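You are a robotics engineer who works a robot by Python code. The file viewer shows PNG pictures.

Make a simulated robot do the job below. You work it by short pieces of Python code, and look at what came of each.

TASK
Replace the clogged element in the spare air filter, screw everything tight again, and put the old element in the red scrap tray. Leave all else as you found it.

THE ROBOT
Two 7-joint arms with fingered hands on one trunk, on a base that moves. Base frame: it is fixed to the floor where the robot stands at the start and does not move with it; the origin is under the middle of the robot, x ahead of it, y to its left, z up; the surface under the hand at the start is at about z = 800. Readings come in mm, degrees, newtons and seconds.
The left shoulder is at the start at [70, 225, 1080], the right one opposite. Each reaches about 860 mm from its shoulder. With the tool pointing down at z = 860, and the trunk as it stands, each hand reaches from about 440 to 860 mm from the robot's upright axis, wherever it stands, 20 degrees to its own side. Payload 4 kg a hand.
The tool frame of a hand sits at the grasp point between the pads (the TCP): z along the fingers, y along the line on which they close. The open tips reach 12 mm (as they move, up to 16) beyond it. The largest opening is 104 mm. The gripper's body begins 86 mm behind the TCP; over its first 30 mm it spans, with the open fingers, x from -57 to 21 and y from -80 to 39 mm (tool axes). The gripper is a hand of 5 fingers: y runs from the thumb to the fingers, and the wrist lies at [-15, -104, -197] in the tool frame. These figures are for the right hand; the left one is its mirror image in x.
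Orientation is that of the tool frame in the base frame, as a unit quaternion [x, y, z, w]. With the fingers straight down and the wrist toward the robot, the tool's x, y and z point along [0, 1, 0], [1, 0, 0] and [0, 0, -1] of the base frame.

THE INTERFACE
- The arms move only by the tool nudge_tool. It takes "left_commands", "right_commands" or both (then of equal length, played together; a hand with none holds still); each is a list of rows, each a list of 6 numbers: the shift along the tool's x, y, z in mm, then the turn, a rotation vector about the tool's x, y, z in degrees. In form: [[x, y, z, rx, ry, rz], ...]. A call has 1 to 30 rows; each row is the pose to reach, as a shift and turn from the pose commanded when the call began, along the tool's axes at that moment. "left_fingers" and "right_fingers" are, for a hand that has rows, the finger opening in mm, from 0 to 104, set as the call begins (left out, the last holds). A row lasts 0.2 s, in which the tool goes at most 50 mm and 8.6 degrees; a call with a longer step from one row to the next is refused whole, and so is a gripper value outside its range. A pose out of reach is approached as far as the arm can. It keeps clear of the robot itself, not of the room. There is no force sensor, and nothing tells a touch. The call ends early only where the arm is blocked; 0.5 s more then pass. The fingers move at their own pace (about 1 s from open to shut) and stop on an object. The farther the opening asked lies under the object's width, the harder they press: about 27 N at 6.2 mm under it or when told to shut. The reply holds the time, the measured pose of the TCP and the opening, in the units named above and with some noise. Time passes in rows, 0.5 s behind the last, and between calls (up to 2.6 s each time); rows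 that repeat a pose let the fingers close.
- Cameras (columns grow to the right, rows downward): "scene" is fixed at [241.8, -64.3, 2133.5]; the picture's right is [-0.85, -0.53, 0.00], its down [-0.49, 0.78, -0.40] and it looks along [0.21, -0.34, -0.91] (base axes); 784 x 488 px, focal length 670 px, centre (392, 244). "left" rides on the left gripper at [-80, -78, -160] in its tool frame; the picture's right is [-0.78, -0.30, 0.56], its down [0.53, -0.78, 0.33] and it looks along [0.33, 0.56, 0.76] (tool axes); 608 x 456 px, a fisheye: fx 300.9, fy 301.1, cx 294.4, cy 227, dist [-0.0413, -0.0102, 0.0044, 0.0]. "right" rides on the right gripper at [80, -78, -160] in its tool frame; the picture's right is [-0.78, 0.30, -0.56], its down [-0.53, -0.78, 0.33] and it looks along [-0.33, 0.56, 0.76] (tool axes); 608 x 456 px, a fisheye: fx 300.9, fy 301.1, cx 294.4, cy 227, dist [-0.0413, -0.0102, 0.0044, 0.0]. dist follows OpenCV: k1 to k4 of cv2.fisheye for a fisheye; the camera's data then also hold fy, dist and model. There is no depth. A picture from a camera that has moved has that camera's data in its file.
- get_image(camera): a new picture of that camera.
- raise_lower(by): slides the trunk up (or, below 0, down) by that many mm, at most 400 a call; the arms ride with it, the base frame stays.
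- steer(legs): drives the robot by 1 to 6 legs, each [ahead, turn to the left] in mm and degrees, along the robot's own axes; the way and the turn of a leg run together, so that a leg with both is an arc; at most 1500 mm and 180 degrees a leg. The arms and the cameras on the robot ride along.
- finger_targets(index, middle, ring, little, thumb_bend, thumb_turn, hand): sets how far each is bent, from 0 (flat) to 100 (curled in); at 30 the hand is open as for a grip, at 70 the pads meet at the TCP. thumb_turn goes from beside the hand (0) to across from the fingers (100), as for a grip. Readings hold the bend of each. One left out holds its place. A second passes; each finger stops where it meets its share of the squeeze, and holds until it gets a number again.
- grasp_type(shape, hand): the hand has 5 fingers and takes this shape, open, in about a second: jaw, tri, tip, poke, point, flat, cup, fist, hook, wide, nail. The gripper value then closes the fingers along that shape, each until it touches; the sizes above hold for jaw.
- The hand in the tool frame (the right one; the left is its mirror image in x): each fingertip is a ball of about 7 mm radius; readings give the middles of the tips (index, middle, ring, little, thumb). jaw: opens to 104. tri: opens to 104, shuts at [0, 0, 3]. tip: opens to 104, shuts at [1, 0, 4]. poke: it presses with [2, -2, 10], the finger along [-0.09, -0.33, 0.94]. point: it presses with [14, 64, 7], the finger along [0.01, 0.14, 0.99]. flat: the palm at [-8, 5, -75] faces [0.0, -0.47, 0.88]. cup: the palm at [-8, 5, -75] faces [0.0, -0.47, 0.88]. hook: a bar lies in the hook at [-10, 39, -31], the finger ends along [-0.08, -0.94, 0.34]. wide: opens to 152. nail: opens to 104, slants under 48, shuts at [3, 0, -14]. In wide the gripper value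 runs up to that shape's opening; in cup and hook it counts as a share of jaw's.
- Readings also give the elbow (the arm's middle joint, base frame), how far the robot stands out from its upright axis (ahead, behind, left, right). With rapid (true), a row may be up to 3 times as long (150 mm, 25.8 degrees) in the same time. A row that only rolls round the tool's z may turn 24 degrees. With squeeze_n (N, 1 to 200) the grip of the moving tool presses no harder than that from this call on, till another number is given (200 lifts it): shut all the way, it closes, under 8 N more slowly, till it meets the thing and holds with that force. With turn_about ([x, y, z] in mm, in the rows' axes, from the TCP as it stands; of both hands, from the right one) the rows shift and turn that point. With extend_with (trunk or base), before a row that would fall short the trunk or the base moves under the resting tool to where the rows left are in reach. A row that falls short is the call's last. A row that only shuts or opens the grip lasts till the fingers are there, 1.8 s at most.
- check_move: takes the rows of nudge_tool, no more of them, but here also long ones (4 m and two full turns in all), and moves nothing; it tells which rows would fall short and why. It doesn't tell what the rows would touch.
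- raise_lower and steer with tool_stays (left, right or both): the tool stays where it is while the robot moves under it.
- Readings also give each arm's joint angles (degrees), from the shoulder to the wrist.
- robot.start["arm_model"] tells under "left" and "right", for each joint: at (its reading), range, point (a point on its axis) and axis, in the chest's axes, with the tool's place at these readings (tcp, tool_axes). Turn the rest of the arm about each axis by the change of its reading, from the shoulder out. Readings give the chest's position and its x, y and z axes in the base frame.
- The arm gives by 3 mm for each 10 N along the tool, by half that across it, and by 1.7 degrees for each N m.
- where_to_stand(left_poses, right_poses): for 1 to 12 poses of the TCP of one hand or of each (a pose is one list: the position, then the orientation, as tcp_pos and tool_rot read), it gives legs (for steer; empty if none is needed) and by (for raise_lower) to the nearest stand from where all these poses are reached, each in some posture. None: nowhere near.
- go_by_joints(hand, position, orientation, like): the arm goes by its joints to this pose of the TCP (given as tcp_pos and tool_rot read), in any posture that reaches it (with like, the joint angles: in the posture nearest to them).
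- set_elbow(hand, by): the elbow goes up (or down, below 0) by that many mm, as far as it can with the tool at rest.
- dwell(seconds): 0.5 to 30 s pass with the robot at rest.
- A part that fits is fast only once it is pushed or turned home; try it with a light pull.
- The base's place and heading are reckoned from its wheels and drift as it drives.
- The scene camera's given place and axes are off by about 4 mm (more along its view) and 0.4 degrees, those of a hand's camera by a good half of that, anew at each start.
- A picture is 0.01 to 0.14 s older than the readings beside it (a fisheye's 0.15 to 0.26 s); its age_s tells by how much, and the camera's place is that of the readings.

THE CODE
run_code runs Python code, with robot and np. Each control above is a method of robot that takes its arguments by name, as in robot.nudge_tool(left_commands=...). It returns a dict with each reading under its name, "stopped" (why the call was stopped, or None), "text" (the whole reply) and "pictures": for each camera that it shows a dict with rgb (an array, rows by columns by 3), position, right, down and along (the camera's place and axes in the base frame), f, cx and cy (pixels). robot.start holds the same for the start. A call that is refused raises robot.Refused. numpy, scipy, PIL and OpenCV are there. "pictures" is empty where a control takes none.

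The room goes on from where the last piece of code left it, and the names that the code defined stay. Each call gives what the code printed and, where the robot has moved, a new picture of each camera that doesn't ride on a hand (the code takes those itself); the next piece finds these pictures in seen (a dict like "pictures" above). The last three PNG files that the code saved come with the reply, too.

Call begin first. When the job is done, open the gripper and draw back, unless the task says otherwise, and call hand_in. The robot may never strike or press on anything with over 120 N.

Request:
begin()

```text
The code runs in /workdir/runs/start0.
time_s: 0.0
left_tcp_pos: [539.3, -90.8, 1205.7]
left_tool_rot: [0.707, 0.707, 0.0, 0.0]
left_opening: 103.5
left_shape: jaw
left_bend: [30.0, 30.0, 30.0, 30.0, 30.0, 97.0]
left_fingertips: [[-6.0, 58.0, 3.3], [11.1, 58.8, 4.6], [27.8, 59.8, 0.1], [42.6, 57.3, -18.7], [0.3, -59.2, 2.4]]
left_joint angles: [125.1, -2.9, -78.8, 60.9, -97.2, 98.9, -116.9]
left_elbow: [336.6, 188.9, 1275.1]
right_tcp_pos: [332.2, -512.2, 1032.3]
right_tool_rot: [0.707, 0.707, 0.0, 0.0]
right_opening: 103.6
right_shape: jaw
right_bend: [30.0, 30.0, 30.0, 30.0, 30.0, 97.0]
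right_fingertips: [[7.1, 57.9, 3.5], [-11.1, 59.5, 3.7], [-28.1, 59.0, -0.1], [-42.6, 56.8, -18.5], [-0.2, -58.6, 1.7]]
right_joint angles: [29.2, 146.7, -46.6, 116.2, -27.6, 36.4, 149.4]
right_elbow: [-48.7, -417.3, 1319.8]
trunk travel left (down, up): [-575.0, 365.0]
robot x, y, heading: [0.2, 1.4, -0.1]
stands out: [615.0, 270.0, 308.0, 581.0]
chest position: [-0.9, -0.8, 1079.1]
chest axes: [[1.0, 0.0, -0.0001], [0.0, 1.0, 0.0002], [0.0001, -0.0002, 1.0]]
at 0 s; pictures: scene
```

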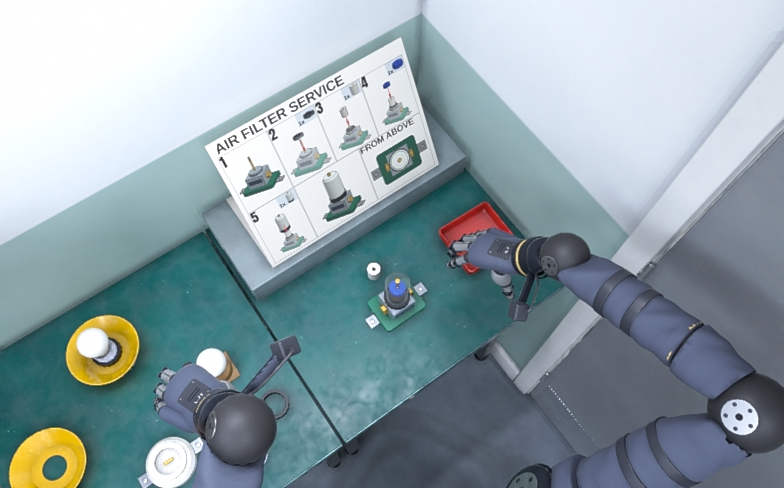

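```python
from PIL import Image
import cv2
print(robot.start.keys())
print(robot.start['arm_model'])
def save(img,name,scale=1,box=None):
    im=Image.fromarray(img)
    if box: im=im.crop(box)
    if scale!=1: im=im.resize((int(im.width*scale),int(im.height*scale)),Image.LANCZOS)
    im.save(name)
sc=robot.start['pictures']['scene']
save(sc['rgb'],'a.png',3.5,(190,20,530,350))
l=robot.get_image(camera='left');r=robot.get_image(camera='right')
print(l['text'])
print({k:v for k,v in l['pictures']['left'].items() if k!='rgb'})
save(l['pictures']['left']['rgb'],'l.png',2);save(r['pictures']['right']['rgb'],'r.png',2)
```

```text
dict_keys(['stopped', 'text', 'time_s', 'left_tcp_pos', 'left_tool_rot', 'left_opening', 'left_shape', 'left_bend', 'left_fingertips', 'left_joint angles', 'left_elbow', 'right_tcp_pos', 'right_tool_rot', 'right_opening', 'right_shape', 'right_bend', 'right_fingertips', 'right_joint angles', 'right_elbow', 'trunk travel left (down, up)', 'robot x, y, heading', 'stands out', 'chest position', 'chest axes', 'pictures', 'arm_model'])
{'left': {'at': [125.12, -2.94, -78.77, 60.89, -97.23, 98.94, -116.89], 'range': [[-66.0, 170.0], [-23.0, 147.0], [-147.0, 147.0], [2.0, 144.0], [-164.0, 164.0], [-115.0, 115.0], [-172.0, 172.0]], 'point': [[69.9, 155.2, 0.0], [69.9, 225.2, 0.0], [150.7, 220.2, 56.9], [336.3, 188.7, 192.3], [378.2, 110.0, 240.1], [433.8, -75.7, 323.0], [466.9, -75.7, 279.1]], 'axis': [[0.0, -1.0, 0.0002], [-0.5754, 0.0002, 0.8179], [-0.8168, 0.0512, -0.5746], [0.5562, -0.1946, -0.8079], [-0.2635, 0.8808, -0.3935], [0.7119, 0.4528, 0.5368], [-0.6021, 0.0002, 0.7984]], 'slides': [False, False, False, False, False, False, False], 'tcp': [538.3, -90.7, 125.8], 'tool_axes': [[-0.0003, 1.0, -0.0005], [1.0, 0.0003, 0.0004], [0.0004, -0.0005, -1.0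]]}, 'right': {'at': [29.2, 146.67, -46.64, 116.24, -27.56, 36.45, 149.42], 'range': [[-66.0, 170.0], [-23.0, 147.0], [-147.0, 147.0], [2.0, 144.0], [-164.0, 164.0], [-115.0, 115.0], [-172.0, 172.0]], 'point': [[69.9, -154.8, 0.1], [69.9, -224.8, 0.1], [29.5, -279.2, 72.3], [-48.8, -418.2, 240.6], [39.5, -463.4, 220.3], [227.6, -527.0, 149.8], [260.7, -527.0, 105.9]], 'axis': [[0.0, -1.0, 0.0002], [-0.8729, -0.0001, -0.4879], [-0.4077, -0.5493, 0.7295], [0.4505, 0.5739, 0.6839], [0.8926, -0.302, -0.3346], [0.4061, 0.861, 0.3063], [0.6018, 0.0003, -0.7986]], 'slides': [False, False, False, False, False, False, False], 'tcp': [332.1, -512.0, -47.4], 'tool_axes': [[-0.0002, 1.0, 0.0002], [1.0, 0.0002, 0.0], [0.0, 0.0002, -1.0]]}}
taken
{'position': array([ 461.1, -171.3, 1364.2]), 'right': array([-0.2956, -0.7774, -0.5552]), 'down': array([-0.7774,  0.5336, -0.3332]), 'along': array([ 0.5552,  0.3331, -0.7621]), 'f': 300.9, 'cx': 294.4, 'cy': 227.0, 'fy': 301.1, 'dist': array([-0.0413, -0.0102,  0.0044,  0.    ]), 'model': 'fisheye', 'age_s': 0.217}
at 0 s; pictures: a.png, l.png, r.png
```

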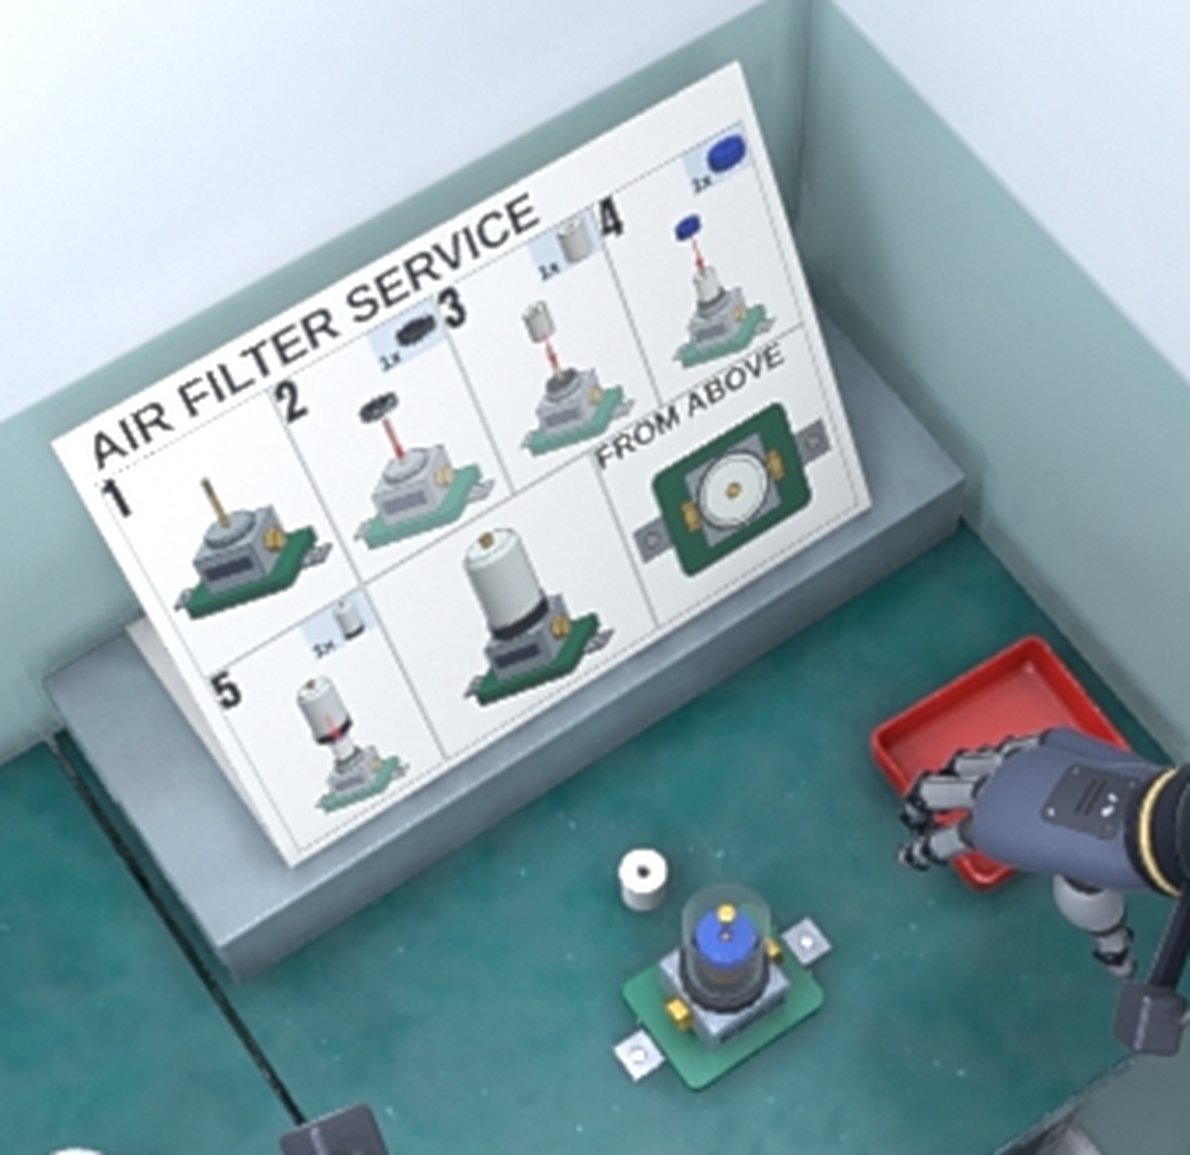

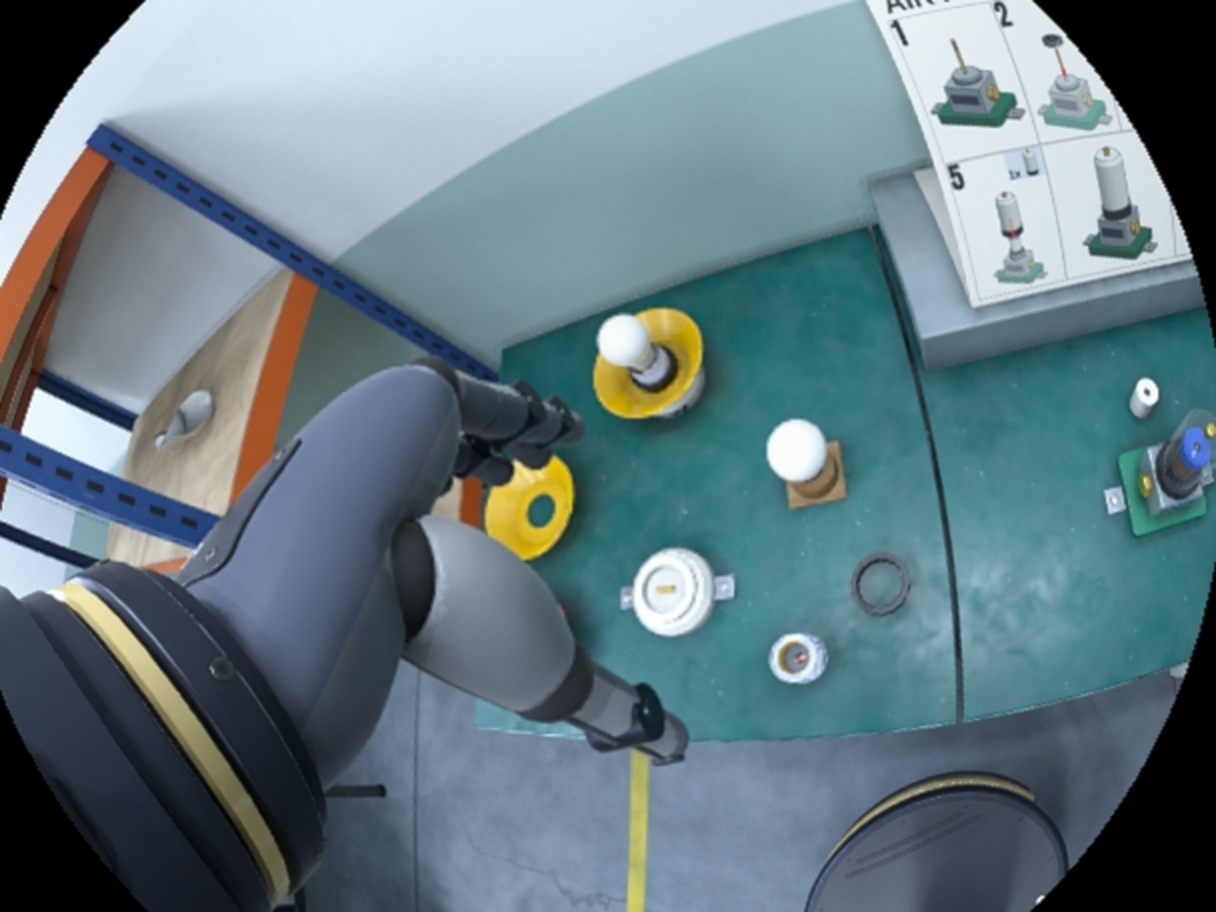

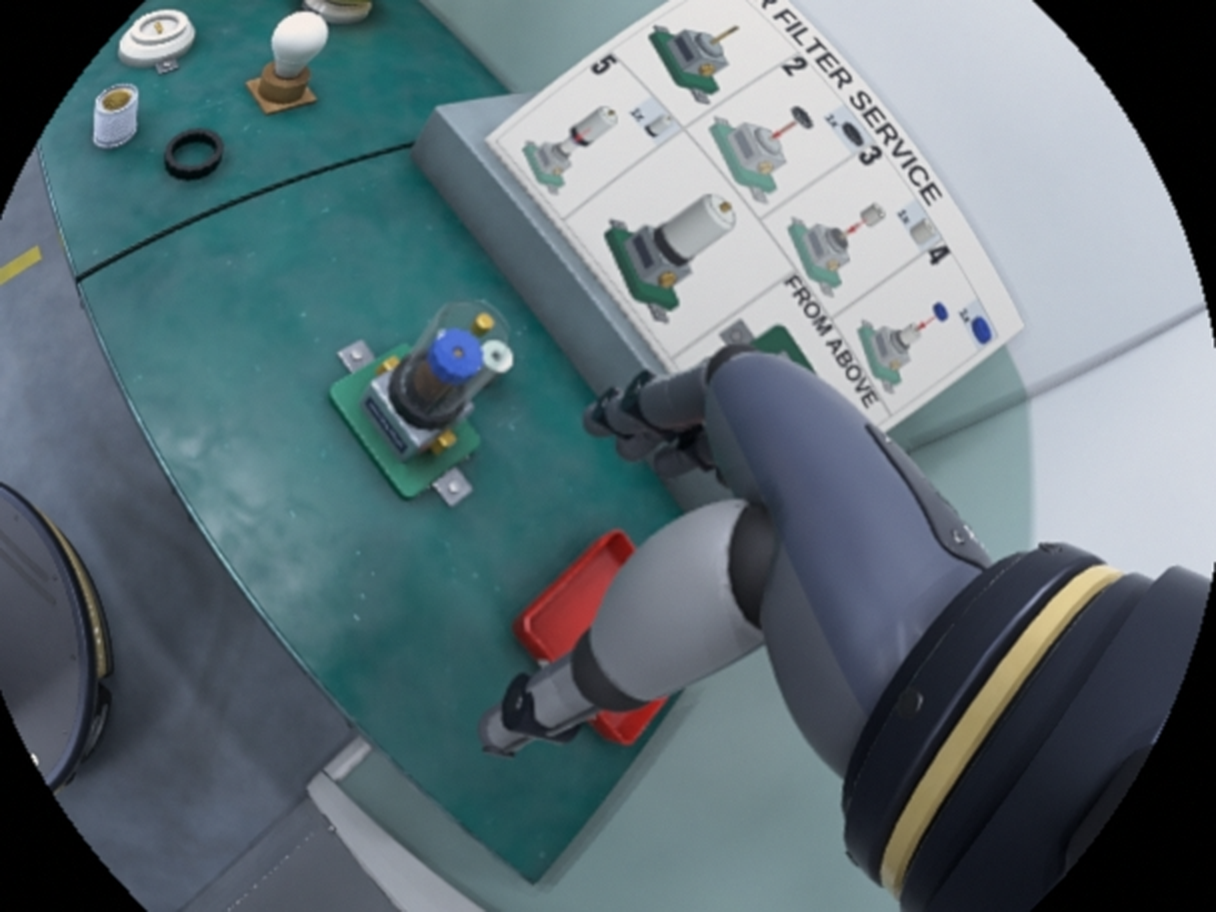

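```python
from scipy.spatial.transform import Rotation as R
np.set_printoptions(precision=1,suppress=True,linewidth=160)
def ray(c,u,v):
    if c.get('model')=='fisheye':
        x=(u-c['cx'])/c['f']; y=(v-c['cy'])/c['fy']
        td=np.hypot(x,y); k=c['dist']; t=td
        for _ in range(20):
            f=t*(1+k[0]*t**2+k[1]*t**4+k[2]*t**6+k[3]*t**8)-td
            df=1+3*k[0]*t**2+5*k[1]*t**4+7*k[2]*t**6+9*k[3]*t**8
            t-=f/df
        s=np.sin(t)/max(td,1e-9)
        d=np.array([x*s,y*s,np.cos(t)])
    else:
        d=np.array([(u-c['cx'])/c['f'],(v-c['cy'])/c['f'],1])
    w=d[0]*np.array(c['right'])+d[1]*np.array(c['down'])+d[2]*np.array(c['along'])
    return np.array(c['position'],float),w/np.linalg.norm(w)
def proj(c,p):
    p=np.atleast_2d(np.array(p,float))-np.array(c['position'])
    x=p@np.array(c['right']);y=p@np.array(c['down']);z=p@np.array(c['along'])
    if c.get('model')=='fisheye':
        r=np.hypot(x,y);t=np.arctan2(r,z);k=c['dist']
        td=t*(1+k[0]*t**2+k[1]*t**4+k[2]*t**6+k[3]*t**8)
        return np.c_[c['cx']+c['f']*td*x/r,c['cy']+c['fy']*td*y/r].squeeze()
    return np.c_[c['cx']+c['f']*x/z,c['cy']+c['f']*y/z].squeeze()
def onz(c,u,v,z):
    o,d=ray(c,u,v); return o+d*(z-o[2])/d[2]
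def tri(*obs):
    A=np.zeros((3,3));b=np.zeros(3);rs=[ray(*o) for o in obs]
    for o,d in rs:
        M=np.eye(3)-np.outer(d,d);A+=M;b+=M@o
    p=np.linalg.solve(A,b)
    return p,np.array([np.linalg.norm(np.cross(p-o,d)) for o,d in rs])
L0=l['pictures']['left'];R0=r['pictures']['right']
def S(u,v): return (sc,190+(u+.5)/3.5-.5,20+(v+.5)/3.5-.5)
def H(c,u,v,s=2,o=(0,0)): return (c,o[0]+(u+.5)/s-.5,o[1]+(v+.5)/s-.5)
print('brass top',tri(S(726,912),H(R0,484,321),H(L0,1210,430)))
print('nut top',tri(S(726,936),H(R0,458,352),H(L0,1196,447)))
print('new top',tri(S(643,872),H(R0,497,355),H(L0,1147,392)))
print('tabL',tri(S(638,1055),H(R0,356,355),H(L0,1114,500)))
print('tabR',tri(S(806,941),H(R0,452,487)))
for n,p in dict(trayA=S(870,742),trayB=S(1030,635),trayC=S(980,888)).items(): print(n,onz(*p,820))
print('table',[onz(sc,u,v,800) for u,v in [(350,445),(490,345),(260,298),(465,170),(545,250)]])
save(R0['rgb'],'r.png',7,(150,130,290,270))
save(sc['rgb'],'a.png',9,(350,250,450,345))
```

```text
brass top (array([ 472.3, -454.8,  940. ]), array([2.6, 2.2, 1.2]))
nut top (array([ 472.1, -454.7,  903.5]), array([2.7, 2.2, 1.1]))
new top (array([ 550.2, -488. ,  825.6]), array([3.3, 2.6, 1.3]))
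tabL (array([ 496.2, -397. ,  796.9]), array([3. , 1.6, 1.9]))
tabR (array([ 452.1, -513.4,  786.8]), array([1.7, 1.7]))
trayA [ 480.1 -633.4  820. ]
trayB [ 432.3 -750.8  820. ]
trayC [ 375.1 -585.1  820. ]
table [array([ 398.5, -162.8,  800. ]), array([ 265.1, -478.4,  800. ]), array([ 723.1, -311.2,  800. ]), array([ 510.4, -808.4,  800. ]), array([ 265.4, -726.9,  800. ])]
at 0 s; pictures: r.png, a.png
```

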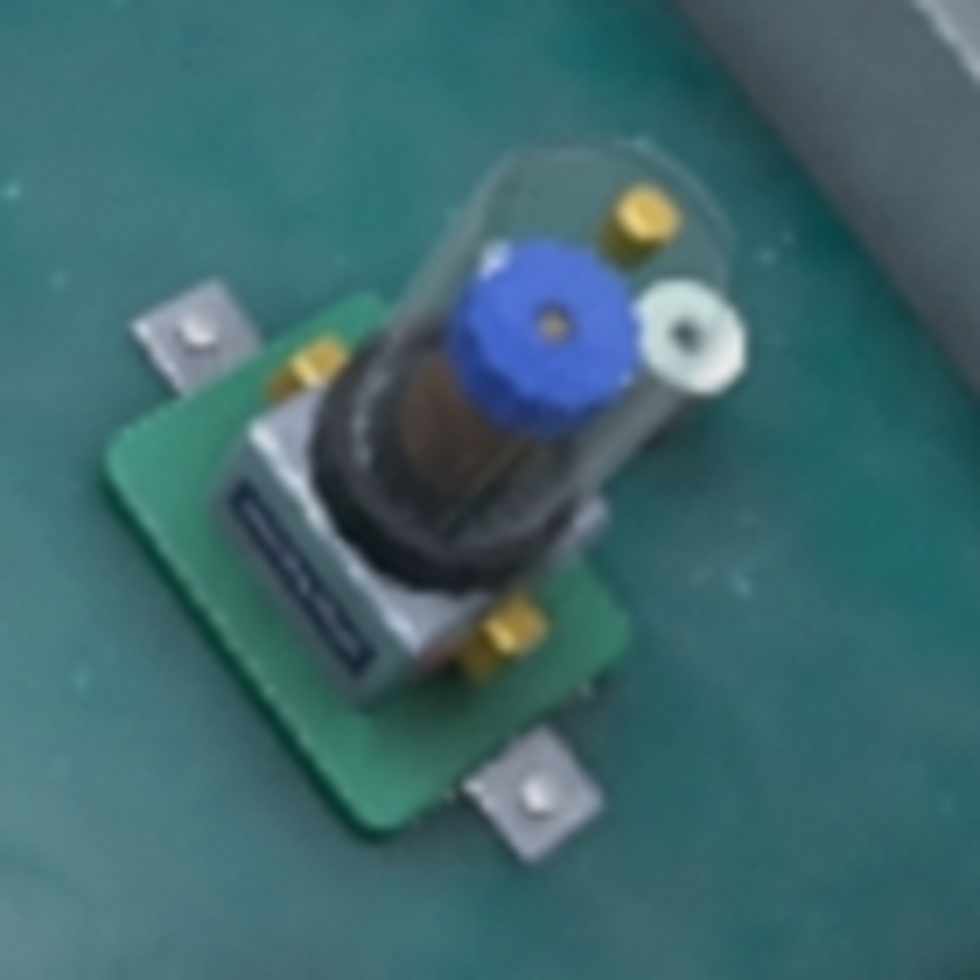

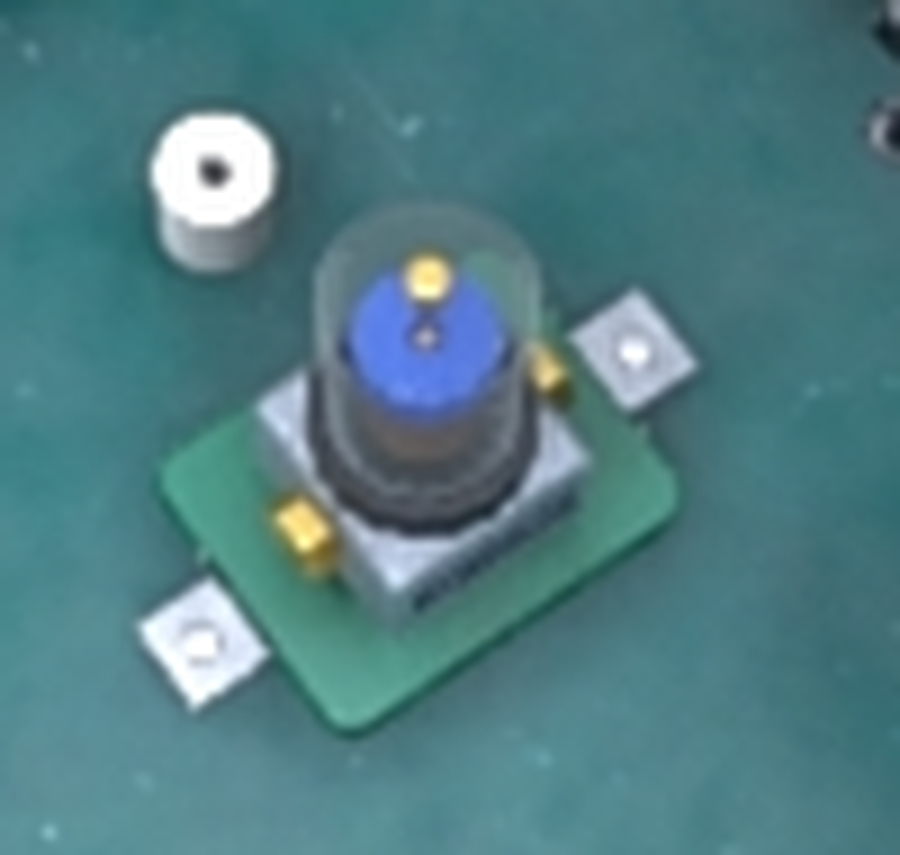

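```python
AM=robot.start['arm_model']
def fk(hand,q,chest=None):
    m=AM[hand];T=np.eye(4);pts=[]
    for i in range(7):
        a=np.array(m['axis'][i]);a/=np.linalg.norm(a);p=np.array(m['point'][i])
        pts.append((T@np.r_[p,1])[:3])
        Rm=R.from_rotvec(a*np.radians(q[i]-m['at'][i])).as_matrix()
        Ti=np.eye(4);Ti[:3,:3]=Rm;Ti[:3,3]=p-Rm@p;T=T@Ti
    return (T@np.r_[m['tcp'],1])[:3],T[:3,:3]@np.array(m['tool_axes']).T,np.array(pts)
# wall points
print('table corner near',tri(H(R0,535,885),(sc,545,300)))
for n,(u,v) in dict(c=(535,885),e1=(600,790),e2=(680,692),f1=(350,722),f2=(80,280)).items(): print(n,onz(*H(R0,u,v),790))
print('floor door', onz(sc,522,395,0), onz(sc,495,350,0), onz(sc,590,455,0),onz(sc,548,375,0))
print('ledge', onz(sc,256,298,790), onz(sc,465,170,790), tri(S(228,945),H(R0,438,107),H(L0,921,338)))
print('board', tri(S(292,866),H(R0,487,138),H(L0,975,307)), tri(S(738,61),H(R0,1024,325)))
def Rz(yaw): # tool down, y axis at yaw from base x
    return R.from_euler('z',yaw,degrees=True)*R.from_quat([0.70710678,0.70710678,0,0])
st=robot.start
p0=np.array(st['right_tcp_pos']);R0t=R.from_quat(st['right_tool_rot'])
def row(p0,R0,p,Rr): return list(R0.inv().apply(np.array(p)-p0))+list(np.degrees((R0.inv()*Rr).as_rotvec()))
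F=np.array([472,-455,910.])
for sgn in (1,-1):
    rows=[row(p0,R0t,F,Rz(sgn*a)) for a in range(0,180,15)]
    o=robot.check_move(right_commands=rows);print(o['text'])
print(o.keys())
```

```text
table corner near (array([ 224.6, -530.1, 1034.8]), array([7.1, 7.1]))
c [ 190.9 -692.7  790. ]
e1 [ 283.9 -720.7  790. ]
e2 [ 390.6 -772.3  790. ]
f1 [ 261.5 -518.   790. ]
f2 [ 413.  -164.4  790. ]
floor door [ 115.4 -637.9    0. ] [ 257.3 -720.7    0. ] [-145.2 -586.     0. ] [  74.4 -738.7    0. ]
ledge [ 733.9 -308.6  790. ] [ 512.5 -814.   790. ] (array([ 721.6, -308.8,  863.1]), array([1.7, 3.2, 2.2]))
board (array([ 713.1, -368.4,  871.4]), array([3.3, 2.3, 2.7])) (array([ 689.6, -811.8, 1130.5]), array([0.7, 0.7]))
every row is in reach
right fingertips at the last pose, as now bent (base frame): [[414.0, -446.0, 907.0], [418.0, -429.0, 906.0], [422.0, -413.0, 910.0], [428.0, -399.0, 929.0], [529.0, -470.0, 908.0]]
right hand would fall short: row 2, 3, 4, 5, 6, 7, 8, 9, 10, 11, 12 (row 2: joint 2, 7 at its end (1 is at the shoulder); short by 1.0 mm and 6.0 degrees; another posture of the arm reaches the last pose; with extend_with the robot looks for a place from which the rows are in reach)
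right fingertips at the last pose, as now bent (base frame): [[418.0, -476.0, 907.0], [412.0, -460.0, 906.0], [408.0, -443.0, 910.0], [406.0, -428.0, 929.0], [529.0, -440.0, 908.0]]
dict_keys(['stopped', 'text', 'right hand would fall short', 'right fingertips at the last pose, as now bent (base frame)', 'pictures'])
at 0 s; pictures: scene
```

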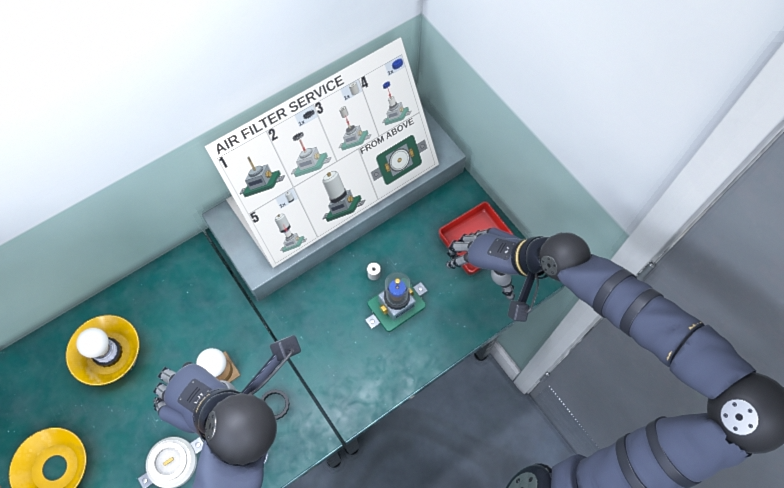

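```python
from scipy.spatial.transform import Slerp
CMD={};last={}
WN=np.array([0.389,0.921,0]);
def walld(p): return np.array(p)@WN+555
def meas(o,h): return np.array(o[h+'_tcp_pos']),R.from_quat(o[h+'_tool_rot'])
def sync(h,n=4):
    ps=[];qs=[]
    for i in range(n):
        o=robot.dwell(seconds=0.5);ps.append(o[h+'_tcp_pos']);qs.append(o[h+'_tool_rot'])
    CMD[h]=(np.mean(ps,0),R.from_quat(qs).mean());last.update(o)
    return np.std(ps,0)
def yawof(Rr):
    y=Rr.apply([0,1,0]);return np.degrees(np.arctan2(y[1],y[0]))
def rep(o,h='right'):
    p,Rr=meas(o,h);cp,cR=CMD[h]
    print(f"{h} t={o['time_s']:.0f} p={p} err={p-cp} rerr={np.degrees((Rr*cR.inv()).as_rotvec())} yaw={yawof(Rr):.1f} open={o[h+'_opening']} elbow={np.array(o[h+'_elbow'])} wall={walld(o[h+'_elbow']):.0f}", 'STOP '+str(o['stopped']) if o['stopped'] else '')
def path(h,poses,fingers=None,quiet=False,**kw):
    o=None
    for i in range(0,len(poses),30):
        ch=poses[i:i+30];p0,R0=CMD[h]
        rows=[[float(x) for x in row(p0,R0,p,Rr)] for p,Rr in ch]
        a={h+'_commands':rows}
        if fingers is not None and i==0: a[h+'_fingers']=fingers
        o=robot.nudge_tool(**a,**kw);last.update(o)
        CMD[h]=(np.array(ch[-1][0],float),ch[-1][1])
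        if o['stopped']:
            rep(o,h);print(o['text']);CMD[h]=meas(o,h);return o
    if not quiet: rep(o,h)
    return o
def interp(p0,R0,p,Rr,step=30,ang=7):
    p=np.array(p,float);d=np.linalg.norm(p-p0);rv=(R0.inv()*Rr).as_rotvec();a=np.degrees(np.linalg.norm(rv))
    n=max(1,int(np.ceil(d/step)),int(np.ceil(a/ang)))
    return [(p0+(p-p0)*k/n,R0*R.from_rotvec(rv*k/n)) for k in range(1,n+1)]
def go(h,p=None,Rr=None,step=30,ang=7,fingers=None,hold=0,**kw):
    p0,R0=CMD[h]
    if p is None:p=p0
    if Rr is None:Rr=R0
    ps=interp(p0,R0,p,Rr,step,ang);ps+= [ps[-1]]*hold
    return path(h,ps,fingers,**kw)
def pic(cam):
    o=robot.get_image(camera=cam);return o['pictures'][cam]
o=robot.raise_lower(by=200);print(o['text'])
print(sync('right',6),sync('left',4),CMD)
for shp in ('tri','tip','jaw'):
    o=robot.grasp_type(shape=shp,hand='right')
    for w in (104,70,55,35,25):
        o=go('right',fingers=w,hold=4,quiet=True)
        print(shp,w,o['right_opening'],o['right_fingertips'],o['right_bend'])
```

```text
time_s: 3.0
left_tcp_pos: [539.2, -91.6, 1404.3]
left_tool_rot: [0.707, 0.707, 0.0, 0.0]
left_opening: 103.5
left_shape: jaw
left_bend: [30.0, 30.0, 30.0, 30.0, 30.0, 97.0]
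left_fingertips: [[-6.0, 58.0, 3.3], [11.1, 58.8, 4.6], [27.8, 59.8, 0.1], [42.6, 57.3, -18.7], [0.3, -59.2, 2.4]]
left_joint angles: [125.1, -3.1, -78.7, 60.7, -97.3, 99.0, -117.0]
left_elbow: [340.2, 186.2, 1472.2]
right_tcp_pos: [331.1, -513.3, 1232.0]
right_tool_rot: [0.707, 0.707, 0.0, -0.001]
right_opening: 103.6
right_shape: jaw
right_bend: [30.0, 30.0, 30.0, 30.0, 30.0, 97.0]
right_fingertips: [[7.1, 57.9, 3.5], [-11.1, 59.5, 3.7], [-28.1, 59.0, -0.1], [-42.6, 56.8, -18.5], [-0.2, -58.6, 1.7]]
right_joint angles: [29.2, 146.8, -46.7, 116.2, -27.3, 36.6, 149.2]
right_elbow: [-47.5, -416.9, 1521.4]
trunk travel left (down, up): [-775.0, 165.0]
robot x, y, heading: [0.2, 1.4, -0.1]
stands out: [615.0, 270.0, 308.0, 581.0]
chest position: [-0.0, -0.7, 1280.4]
chest axes: [[1.0, 0.0, -0.0003], [0.0, 1.0, 0.0003], [0.0003, -0.0003, 1.0]]
[0.5 0.2 0. ] [0. 0. 0.] {'right': (array([ 331.5, -513.4, 1232.5]), Rotation.from_matrix(array([[ 0.,  1.,  0.],
                            [ 1.,  0.,  0.],
                            [ 0.,  0., -1.]]))), 'left': (array([ 538. ,  -92.5, 1405.9]), Rotation.from_matrix(array([[ 0.,  1.,  0.],
                            [ 1.,  0.,  0.],
                            [ 0.,  0., -1.]])))}
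tri 104 101.9 [[8.1, 58.2, 1.9], [-8.7, 59.2, 3.1], [-25.0, -7.2, -54.8], [-36.2, -7.5, -61.9], [-0.2, -60.3, 1.8]] [31.0, 30.0, 95.0, 96.0, 30.0, 97.0]
tri 70 70.1 [[9.5, 42.2, 3.8], [-8.1, 42.7, 3.8], [-25.0, -7.2, -54.8], [-36.2, -7.5, -61.9], [-0.5, -42.9, 3.9]] [43.0, 43.0, 95.0, 96.0, 43.0, 99.0]
tri 55 54.7 [[8.6, 34.0, 3.6], [-8.0, 35.0, 2.1], [-25.0, -7.2, -54.8], [-36.8, -7.6, -61.5], [0.0, -34.5, 2.2]] [49.0, 49.0, 95.0, 96.0, 49.0, 100.0]
tri 35 35.4 [[8.8, 23.8, 3.1], [-8.0, 24.7, 4.5], [-25.0, -7.2, -54.8], [-36.2, -8.2, -61.8], [0.2, -25.4, 3.3]] [57.0, 56.0, 95.0, 96.0, 56.0, 100.0]
tri 25 23.3 [[9.3, 18.9, 3.8], [-7.9, 18.7, 4.7], [-25.0, -7.2, -54.8], [-36.2, -8.2, -61.8], [0.2, -19.6, 3.1]] [60.0, 61.0, 95.0, 96.0, 61.0, 100.0]
tip 104 97.3 [[-0.3, 58.4, 2.8], [-9.3, -2.7, -46.9], [-25.0, -7.2, -54.8], [-36.2, -8.2, -61.8], [0.5, -59.7, 1.7]] [31.0, 93.0, 95.0, 96.0, 30.0, 97.0]
tip 70 70.1 [[0.0, 41.2, 4.2], [-9.6, -4.0, -47.3], [-25.0, -7.2, -54.8], [-36.2, -8.2, -61.8], [0.2, -43.3, 3.1]] [43.0, 93.0, 95.0, 96.0, 43.0, 100.0]
tip 55 53.9 [[-0.3, 33.5, 3.8], [-9.6, -4.0, -47.3], [-25.0, -7.2, -54.8], [-37.0, -8.1, -61.1], [0.0, -34.9, 3.3]] [48.0, 93.0, 95.0, 96.0, 50.0, 100.0]
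tip 35 35.5 [[1.3, 24.2, 3.9], [-9.6, -4.0, -47.3], [-25.0, -6.9, -56.4], [-36.7, -8.0, -62.1], [-0.4, -26.2, 3.7]] [56.0, 93.0, 95.0, 96.0, 56.0, 100.0]
tip 25 24.6 [[-0.5, 19.5, 4.1], [-9.6, -4.0, -47.3], [-24.8, -7.0, -55.2], [-35.9, -7.9, -60.9], [-0.1, -19.9, 3.9]] [60.0, 93.0, 95.0, 96.0, 61.0, 100.0]
jaw 104 98.7 [[5.9, 57.8, 2.7], [-11.1, 58.5, 4.7], [-28.2, 58.7, -0.1], [-43.1, 56.5, -19.2], [0.0, -60.6, 1.3]] [30.0, 30.0, 30.0, 30.0, 34.0, 98.0]
jaw 70 69.6 [[7.0, 42.5, 3.8], [-10.8, 42.3, 4.0], [-27.8, 42.6, 1.1], [-43.2, 43.9, -12.2], [0.2, -43.3, 3.3]] [43.0, 43.0, 43.0, 44.0, 44.0, 99.0]
jaw 55 54.3 [[6.5, 35.1, 4.5], [-11.0, 33.7, 3.6], [-28.5, 36.2, -0.2], [-42.7, 36.9, -12.1], [-0.1, -35.1, 2.8]] [49.0, 49.0, 49.0, 49.0, 50.0, 100.0]
jaw 35 34.5 [[6.0, 24.0, 3.6], [-11.9, 23.8, 4.3], [-27.9, 25.1, -0.1], [-43.3, 26.7, -12.3], [-0.2, -26.5, 3.9]] [57.0, 57.0, 57.0, 56.0, 57.0, 100.0]
jaw 25 26.9 [[5.7, 19.1, 3.5], [-10.5, 20.1, 4.0], [-28.5, 20.3, -0.6], [-43.5, 22.6, -12.2], [0.3, -21.1, 3.4]] [61.0, 60.0, 60.0, 60.0, 59.0, 100.0]
at 35 s; pictures: scene
```

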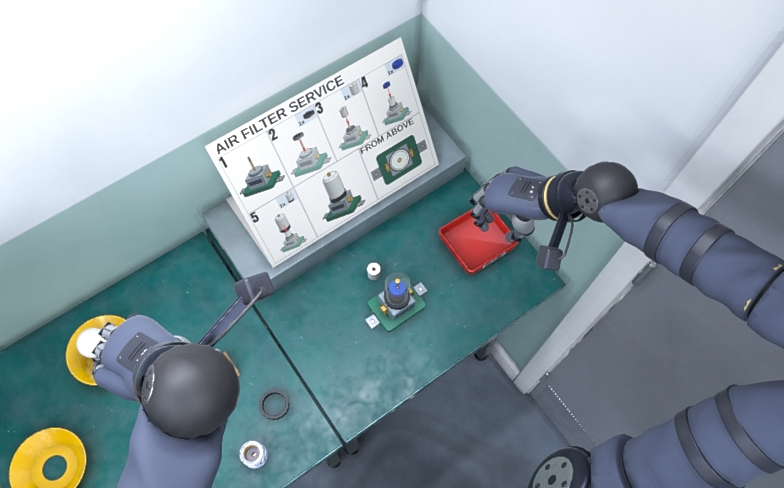

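```python
robot.grasp_type(shape='tri',hand='right')
o=go('right',[472,-455,1120],Rz(0),fingers=104)
o=go('right',[472,-455,1020],Rz(0));print(o['right_joint angles'])
V={}
V[0]=pic('right')
for y in (20,40,60,80,100,120):
    o=go('right',None,Rz(y));print(o['right_joint angles'],o['chest position'])
    V[y]=pic('right')
    if walld(o['right_elbow'])<110: break
save(V[0]['rgb'],'a.png',2);save(V[60]['rgb'],'b.png',2);save(V[y]['rgb'],'c.png',2)
```

```text
right t=38 p=[ 472.8 -455.7 1120.8] err=[ 0.8 -0.7  0.8] rerr=[-0.1  0.2  0. ] yaw=-0.0 open=102.5 elbow=[ 135.1 -438.1 1521.5] wall=204 
right t=39 p=[ 471.4 -453.  1018.4] err=[-0.6  2.  -1.6] rerr=[0.1 0.1 0. ] yaw=0.0 open=102.5 elbow=[ 189.5 -468.9 1471.6] wall=197 
[-27.5, 133.5, -20.5, 112.4, -14.9, -5.3, 145.0]
right t=40 p=[ 474.1 -454.9 1018.5] err=[ 2.1  0.1 -1.5] rerr=[-0.2 -0.   0.1] yaw=20.1 open=102.5 elbow=[ 151.6 -510.5 1426.1] wall=144 
[-22.4, 120.8, -16.5, 105.0, -25.9, 12.8, 130.6] [-0.6, -0.3, 1280.5]
right t=42 p=[ 472.  -453.1 1018.3] err=[ 0.   1.9 -1.7] rerr=[ 0.1  0.3 -0.1] yaw=39.9 open=102.5 elbow=[ 137.8 -535.  1378.9] wall=116 
[-24.8, 111.4, -6.2, 96.4, -30.5, 32.7, 114.6] [-0.6, -0.4, 1280.5]
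right t=44 p=[ 473.2 -453.4 1018. ] err=[ 1.2  1.6 -2. ] rerr=[ 0.3 -0.2 -0.3] yaw=59.7 open=102.5 elbow=[ 155.  -534.2 1355.8] wall=123 
[-38.8, 109.3, 10.2, 86.7, -28.0, 49.9, 95.4] [-0.6, -0.2, 1280.5]
right t=45 p=[ 472.5 -452.8 1019.4] err=[ 0.5  2.2 -0.6] rerr=[ 0.5 -0.  -0.1] yaw=79.9 open=102.5 elbow=[ 193.7 -521.7 1354.9] wall=150 
[-51.3, 114.4, 19.9, 77.5, -23.2, 64.3, 76.4] [0.2, -1.2, 1280.5]
right t=46 p=[ 473.4 -453.8 1020.1] err=[1.4 1.2 0.1] rerr=[ 0.  -0.2  0.1] yaw=100.1 open=102.5 elbow=[ 231.3 -502.3 1355.3] wall=182 
[-59.3, 120.8, 24.5, 69.4, -22.6, 77.0, 60.0] [0.1, -1.4, 1280.5]
right t=47 p=[ 472.7 -453.3 1019.9] err=[ 0.7  1.7 -0.1] rerr=[ 0.1 -0.1  0. ] yaw=120.0 open=102.5 elbow=[ 267.8 -481.5 1356.7] wall=216 
[-63.9, 127.6, 24.7, 63.4, -23.7, 86.9, 43.6] [0.7, 1.0, 1278.3]
at 47 s; pictures: scene, a.png, b.png, c.png
```

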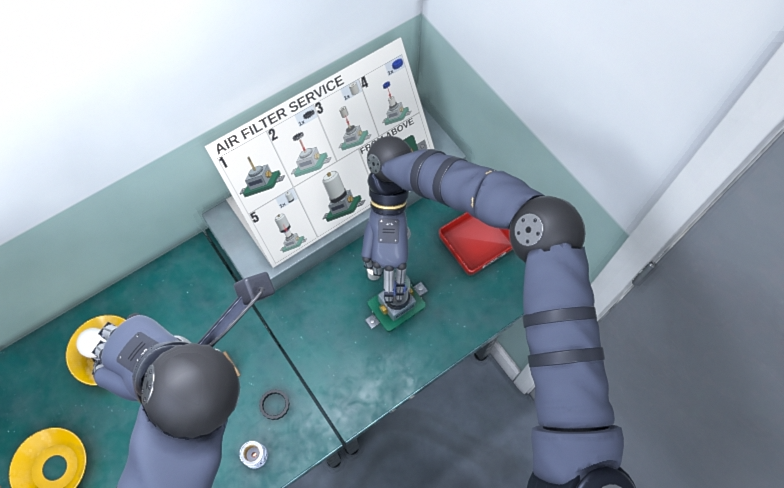

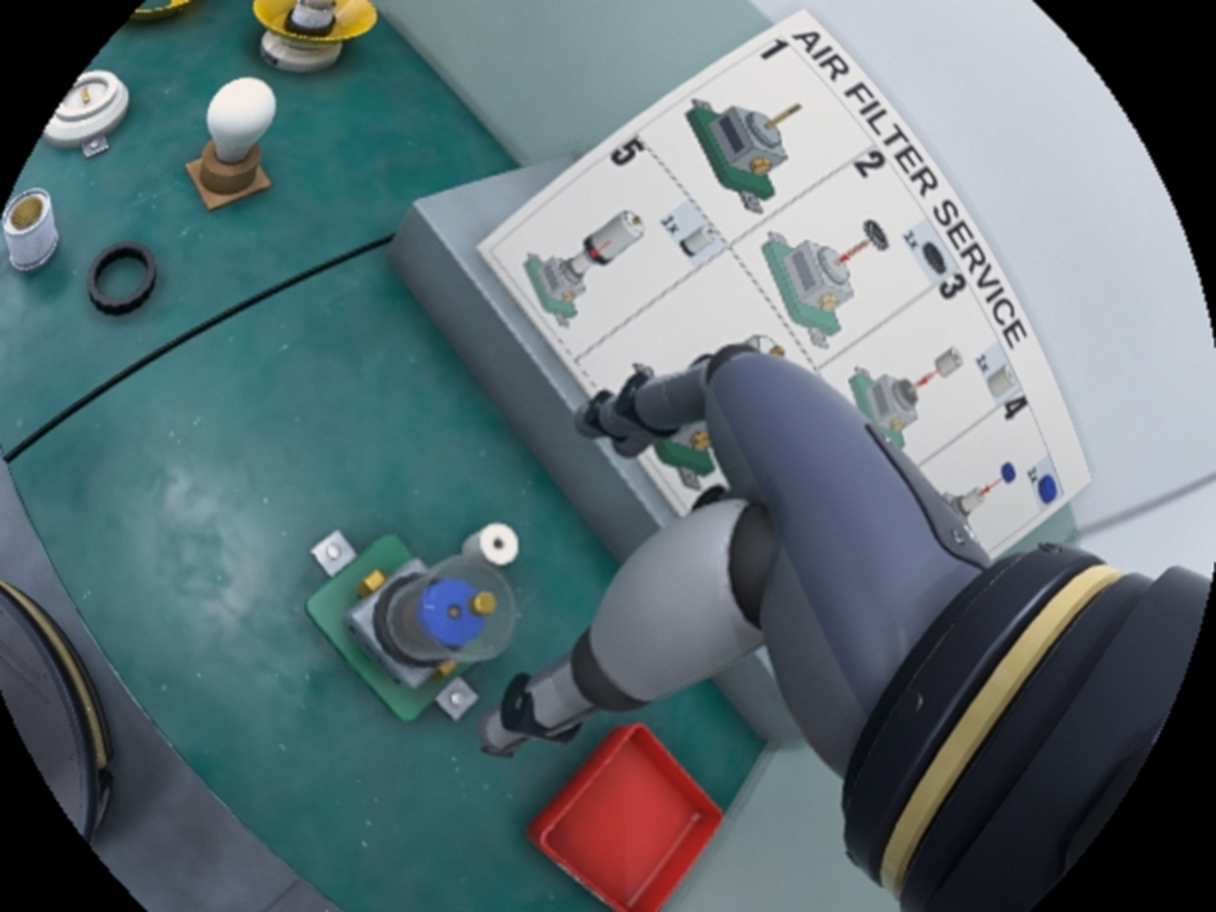

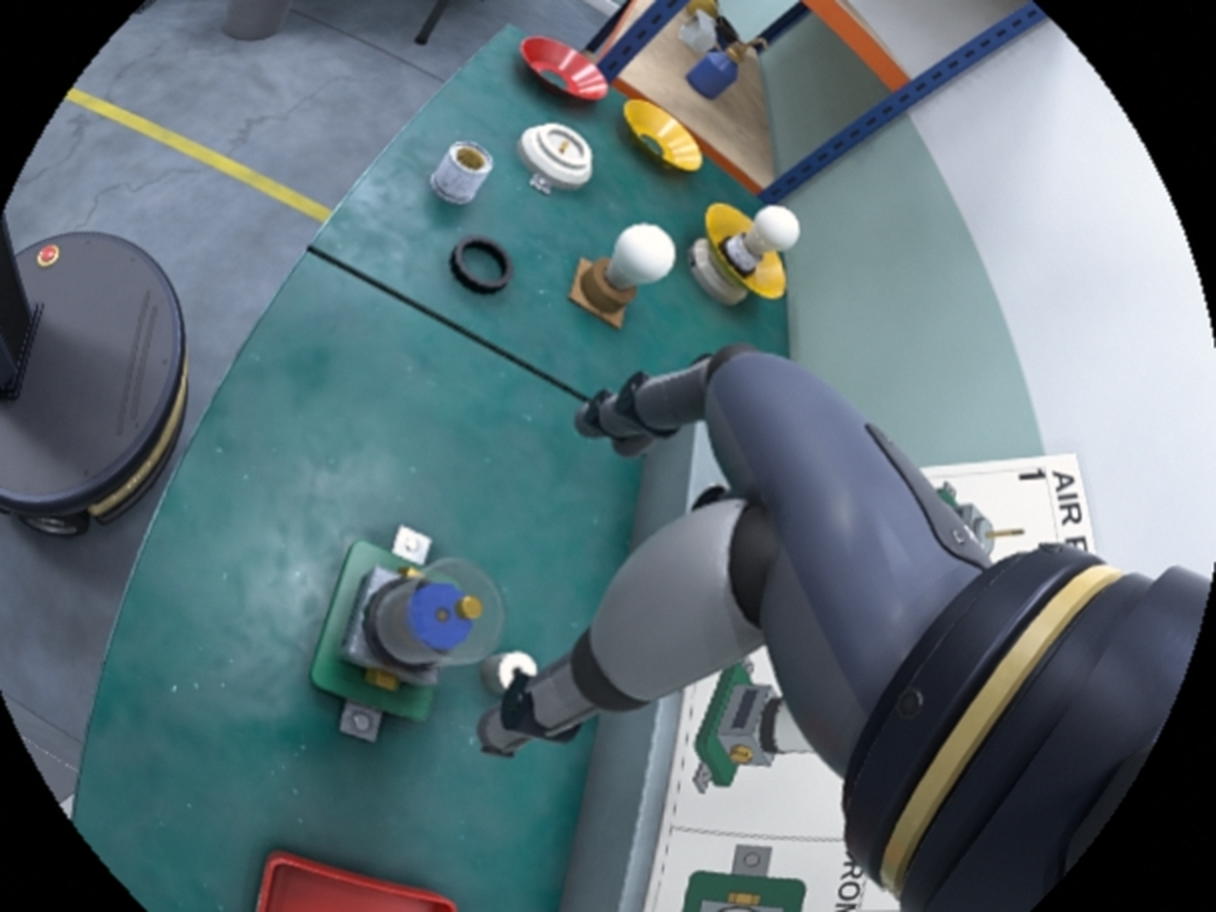

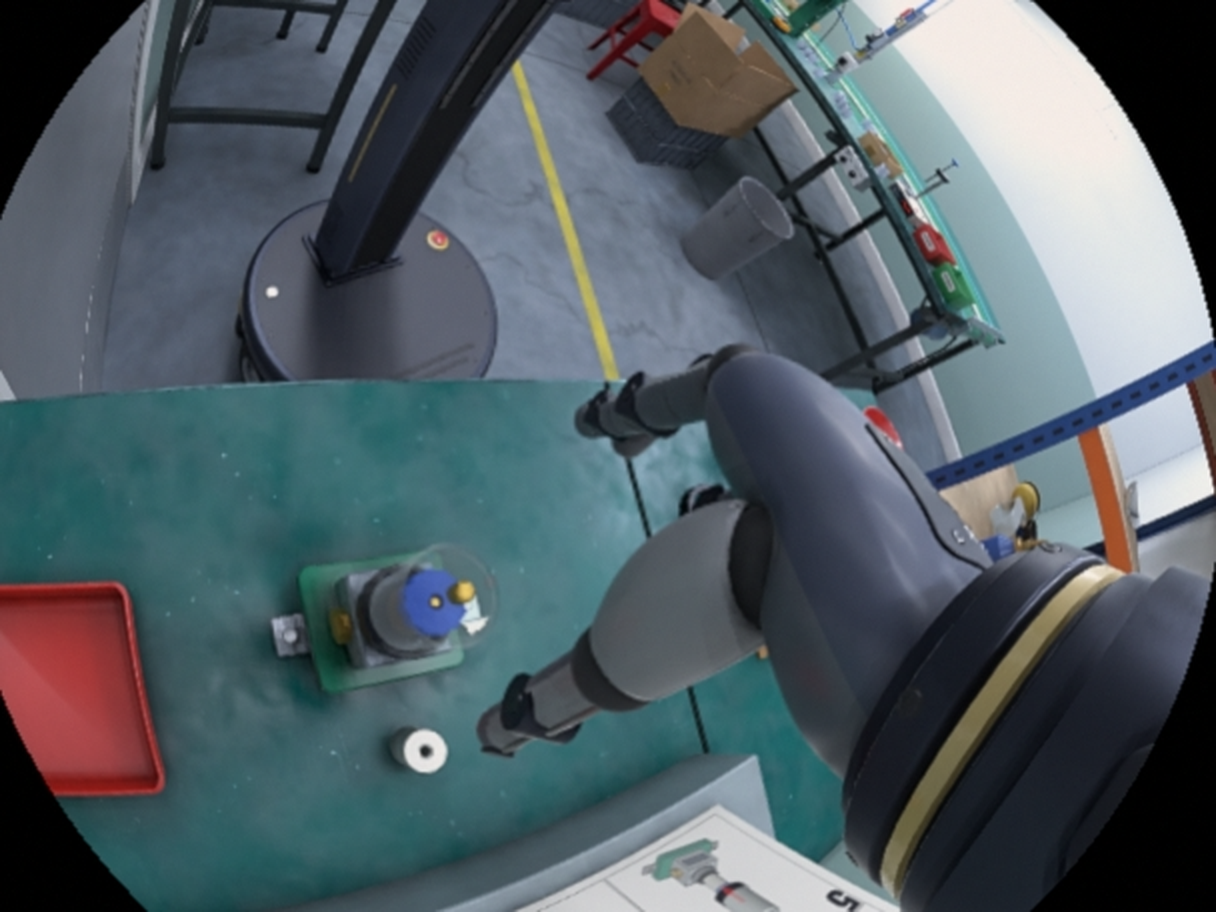

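```python
from PIL import ImageDraw
CMD['right']=(CMD['right'][0]+np.array([0.6,1.4,0]),CMD['right'][1])
for y in V: V[y]['cmd']=(np.array([472.6,-453.6,1020]),Rz(y))
def pic(cam):
    o=robot.get_image(camera=cam);c=o['pictures'][cam]
    if cam in CMD: c['cmd']=CMD[cam]
    return c
def crop(c,uv,half=30,s=6,marks=(),gain=1.0):
    u0=int(round(uv[0]))-half;v0=int(round(uv[1]))-half
    im=Image.fromarray(np.clip(c['rgb']*gain,0,255).astype(np.uint8)).crop((u0,v0,u0+2*half,v0+2*half)).resize((2*half*s,2*half*s),Image.BICUBIC)
    d=ImageDraw.Draw(im)
    for m in marks:
        for q in np.atleast_2d(m):
            x=(q[0]-u0+.5)*s-.5;y=(q[1]-v0+.5)*s-.5
            d.ellipse((x-1.5,y-1.5,x+1.5,y+1.5),fill=(255,0,0))
    d.text((2,2),f'{u0},{v0} x{s}',fill=(255,255,0))
    return im
def sheet(ims,name,cols=3):
    w=max(i.width for i in ims);h=max(i.height for i in ims);rows=(len(ims)+cols-1)//cols
    S_=Image.new('RGB',(w*min(cols,len(ims)),h*rows))
    for k,i in enumerate(ims): S_.paste(i,((k%cols)*w,(k//cols)*h))
    S_.save(name)
sheet([crop(V[y],(225,305),30,6) for y in V],'a.png',4)
save(V[0]['rgb'],'b.png',4,(250,0,560,280))
```

```text
at 47 s; pictures: a.png, b.png
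```

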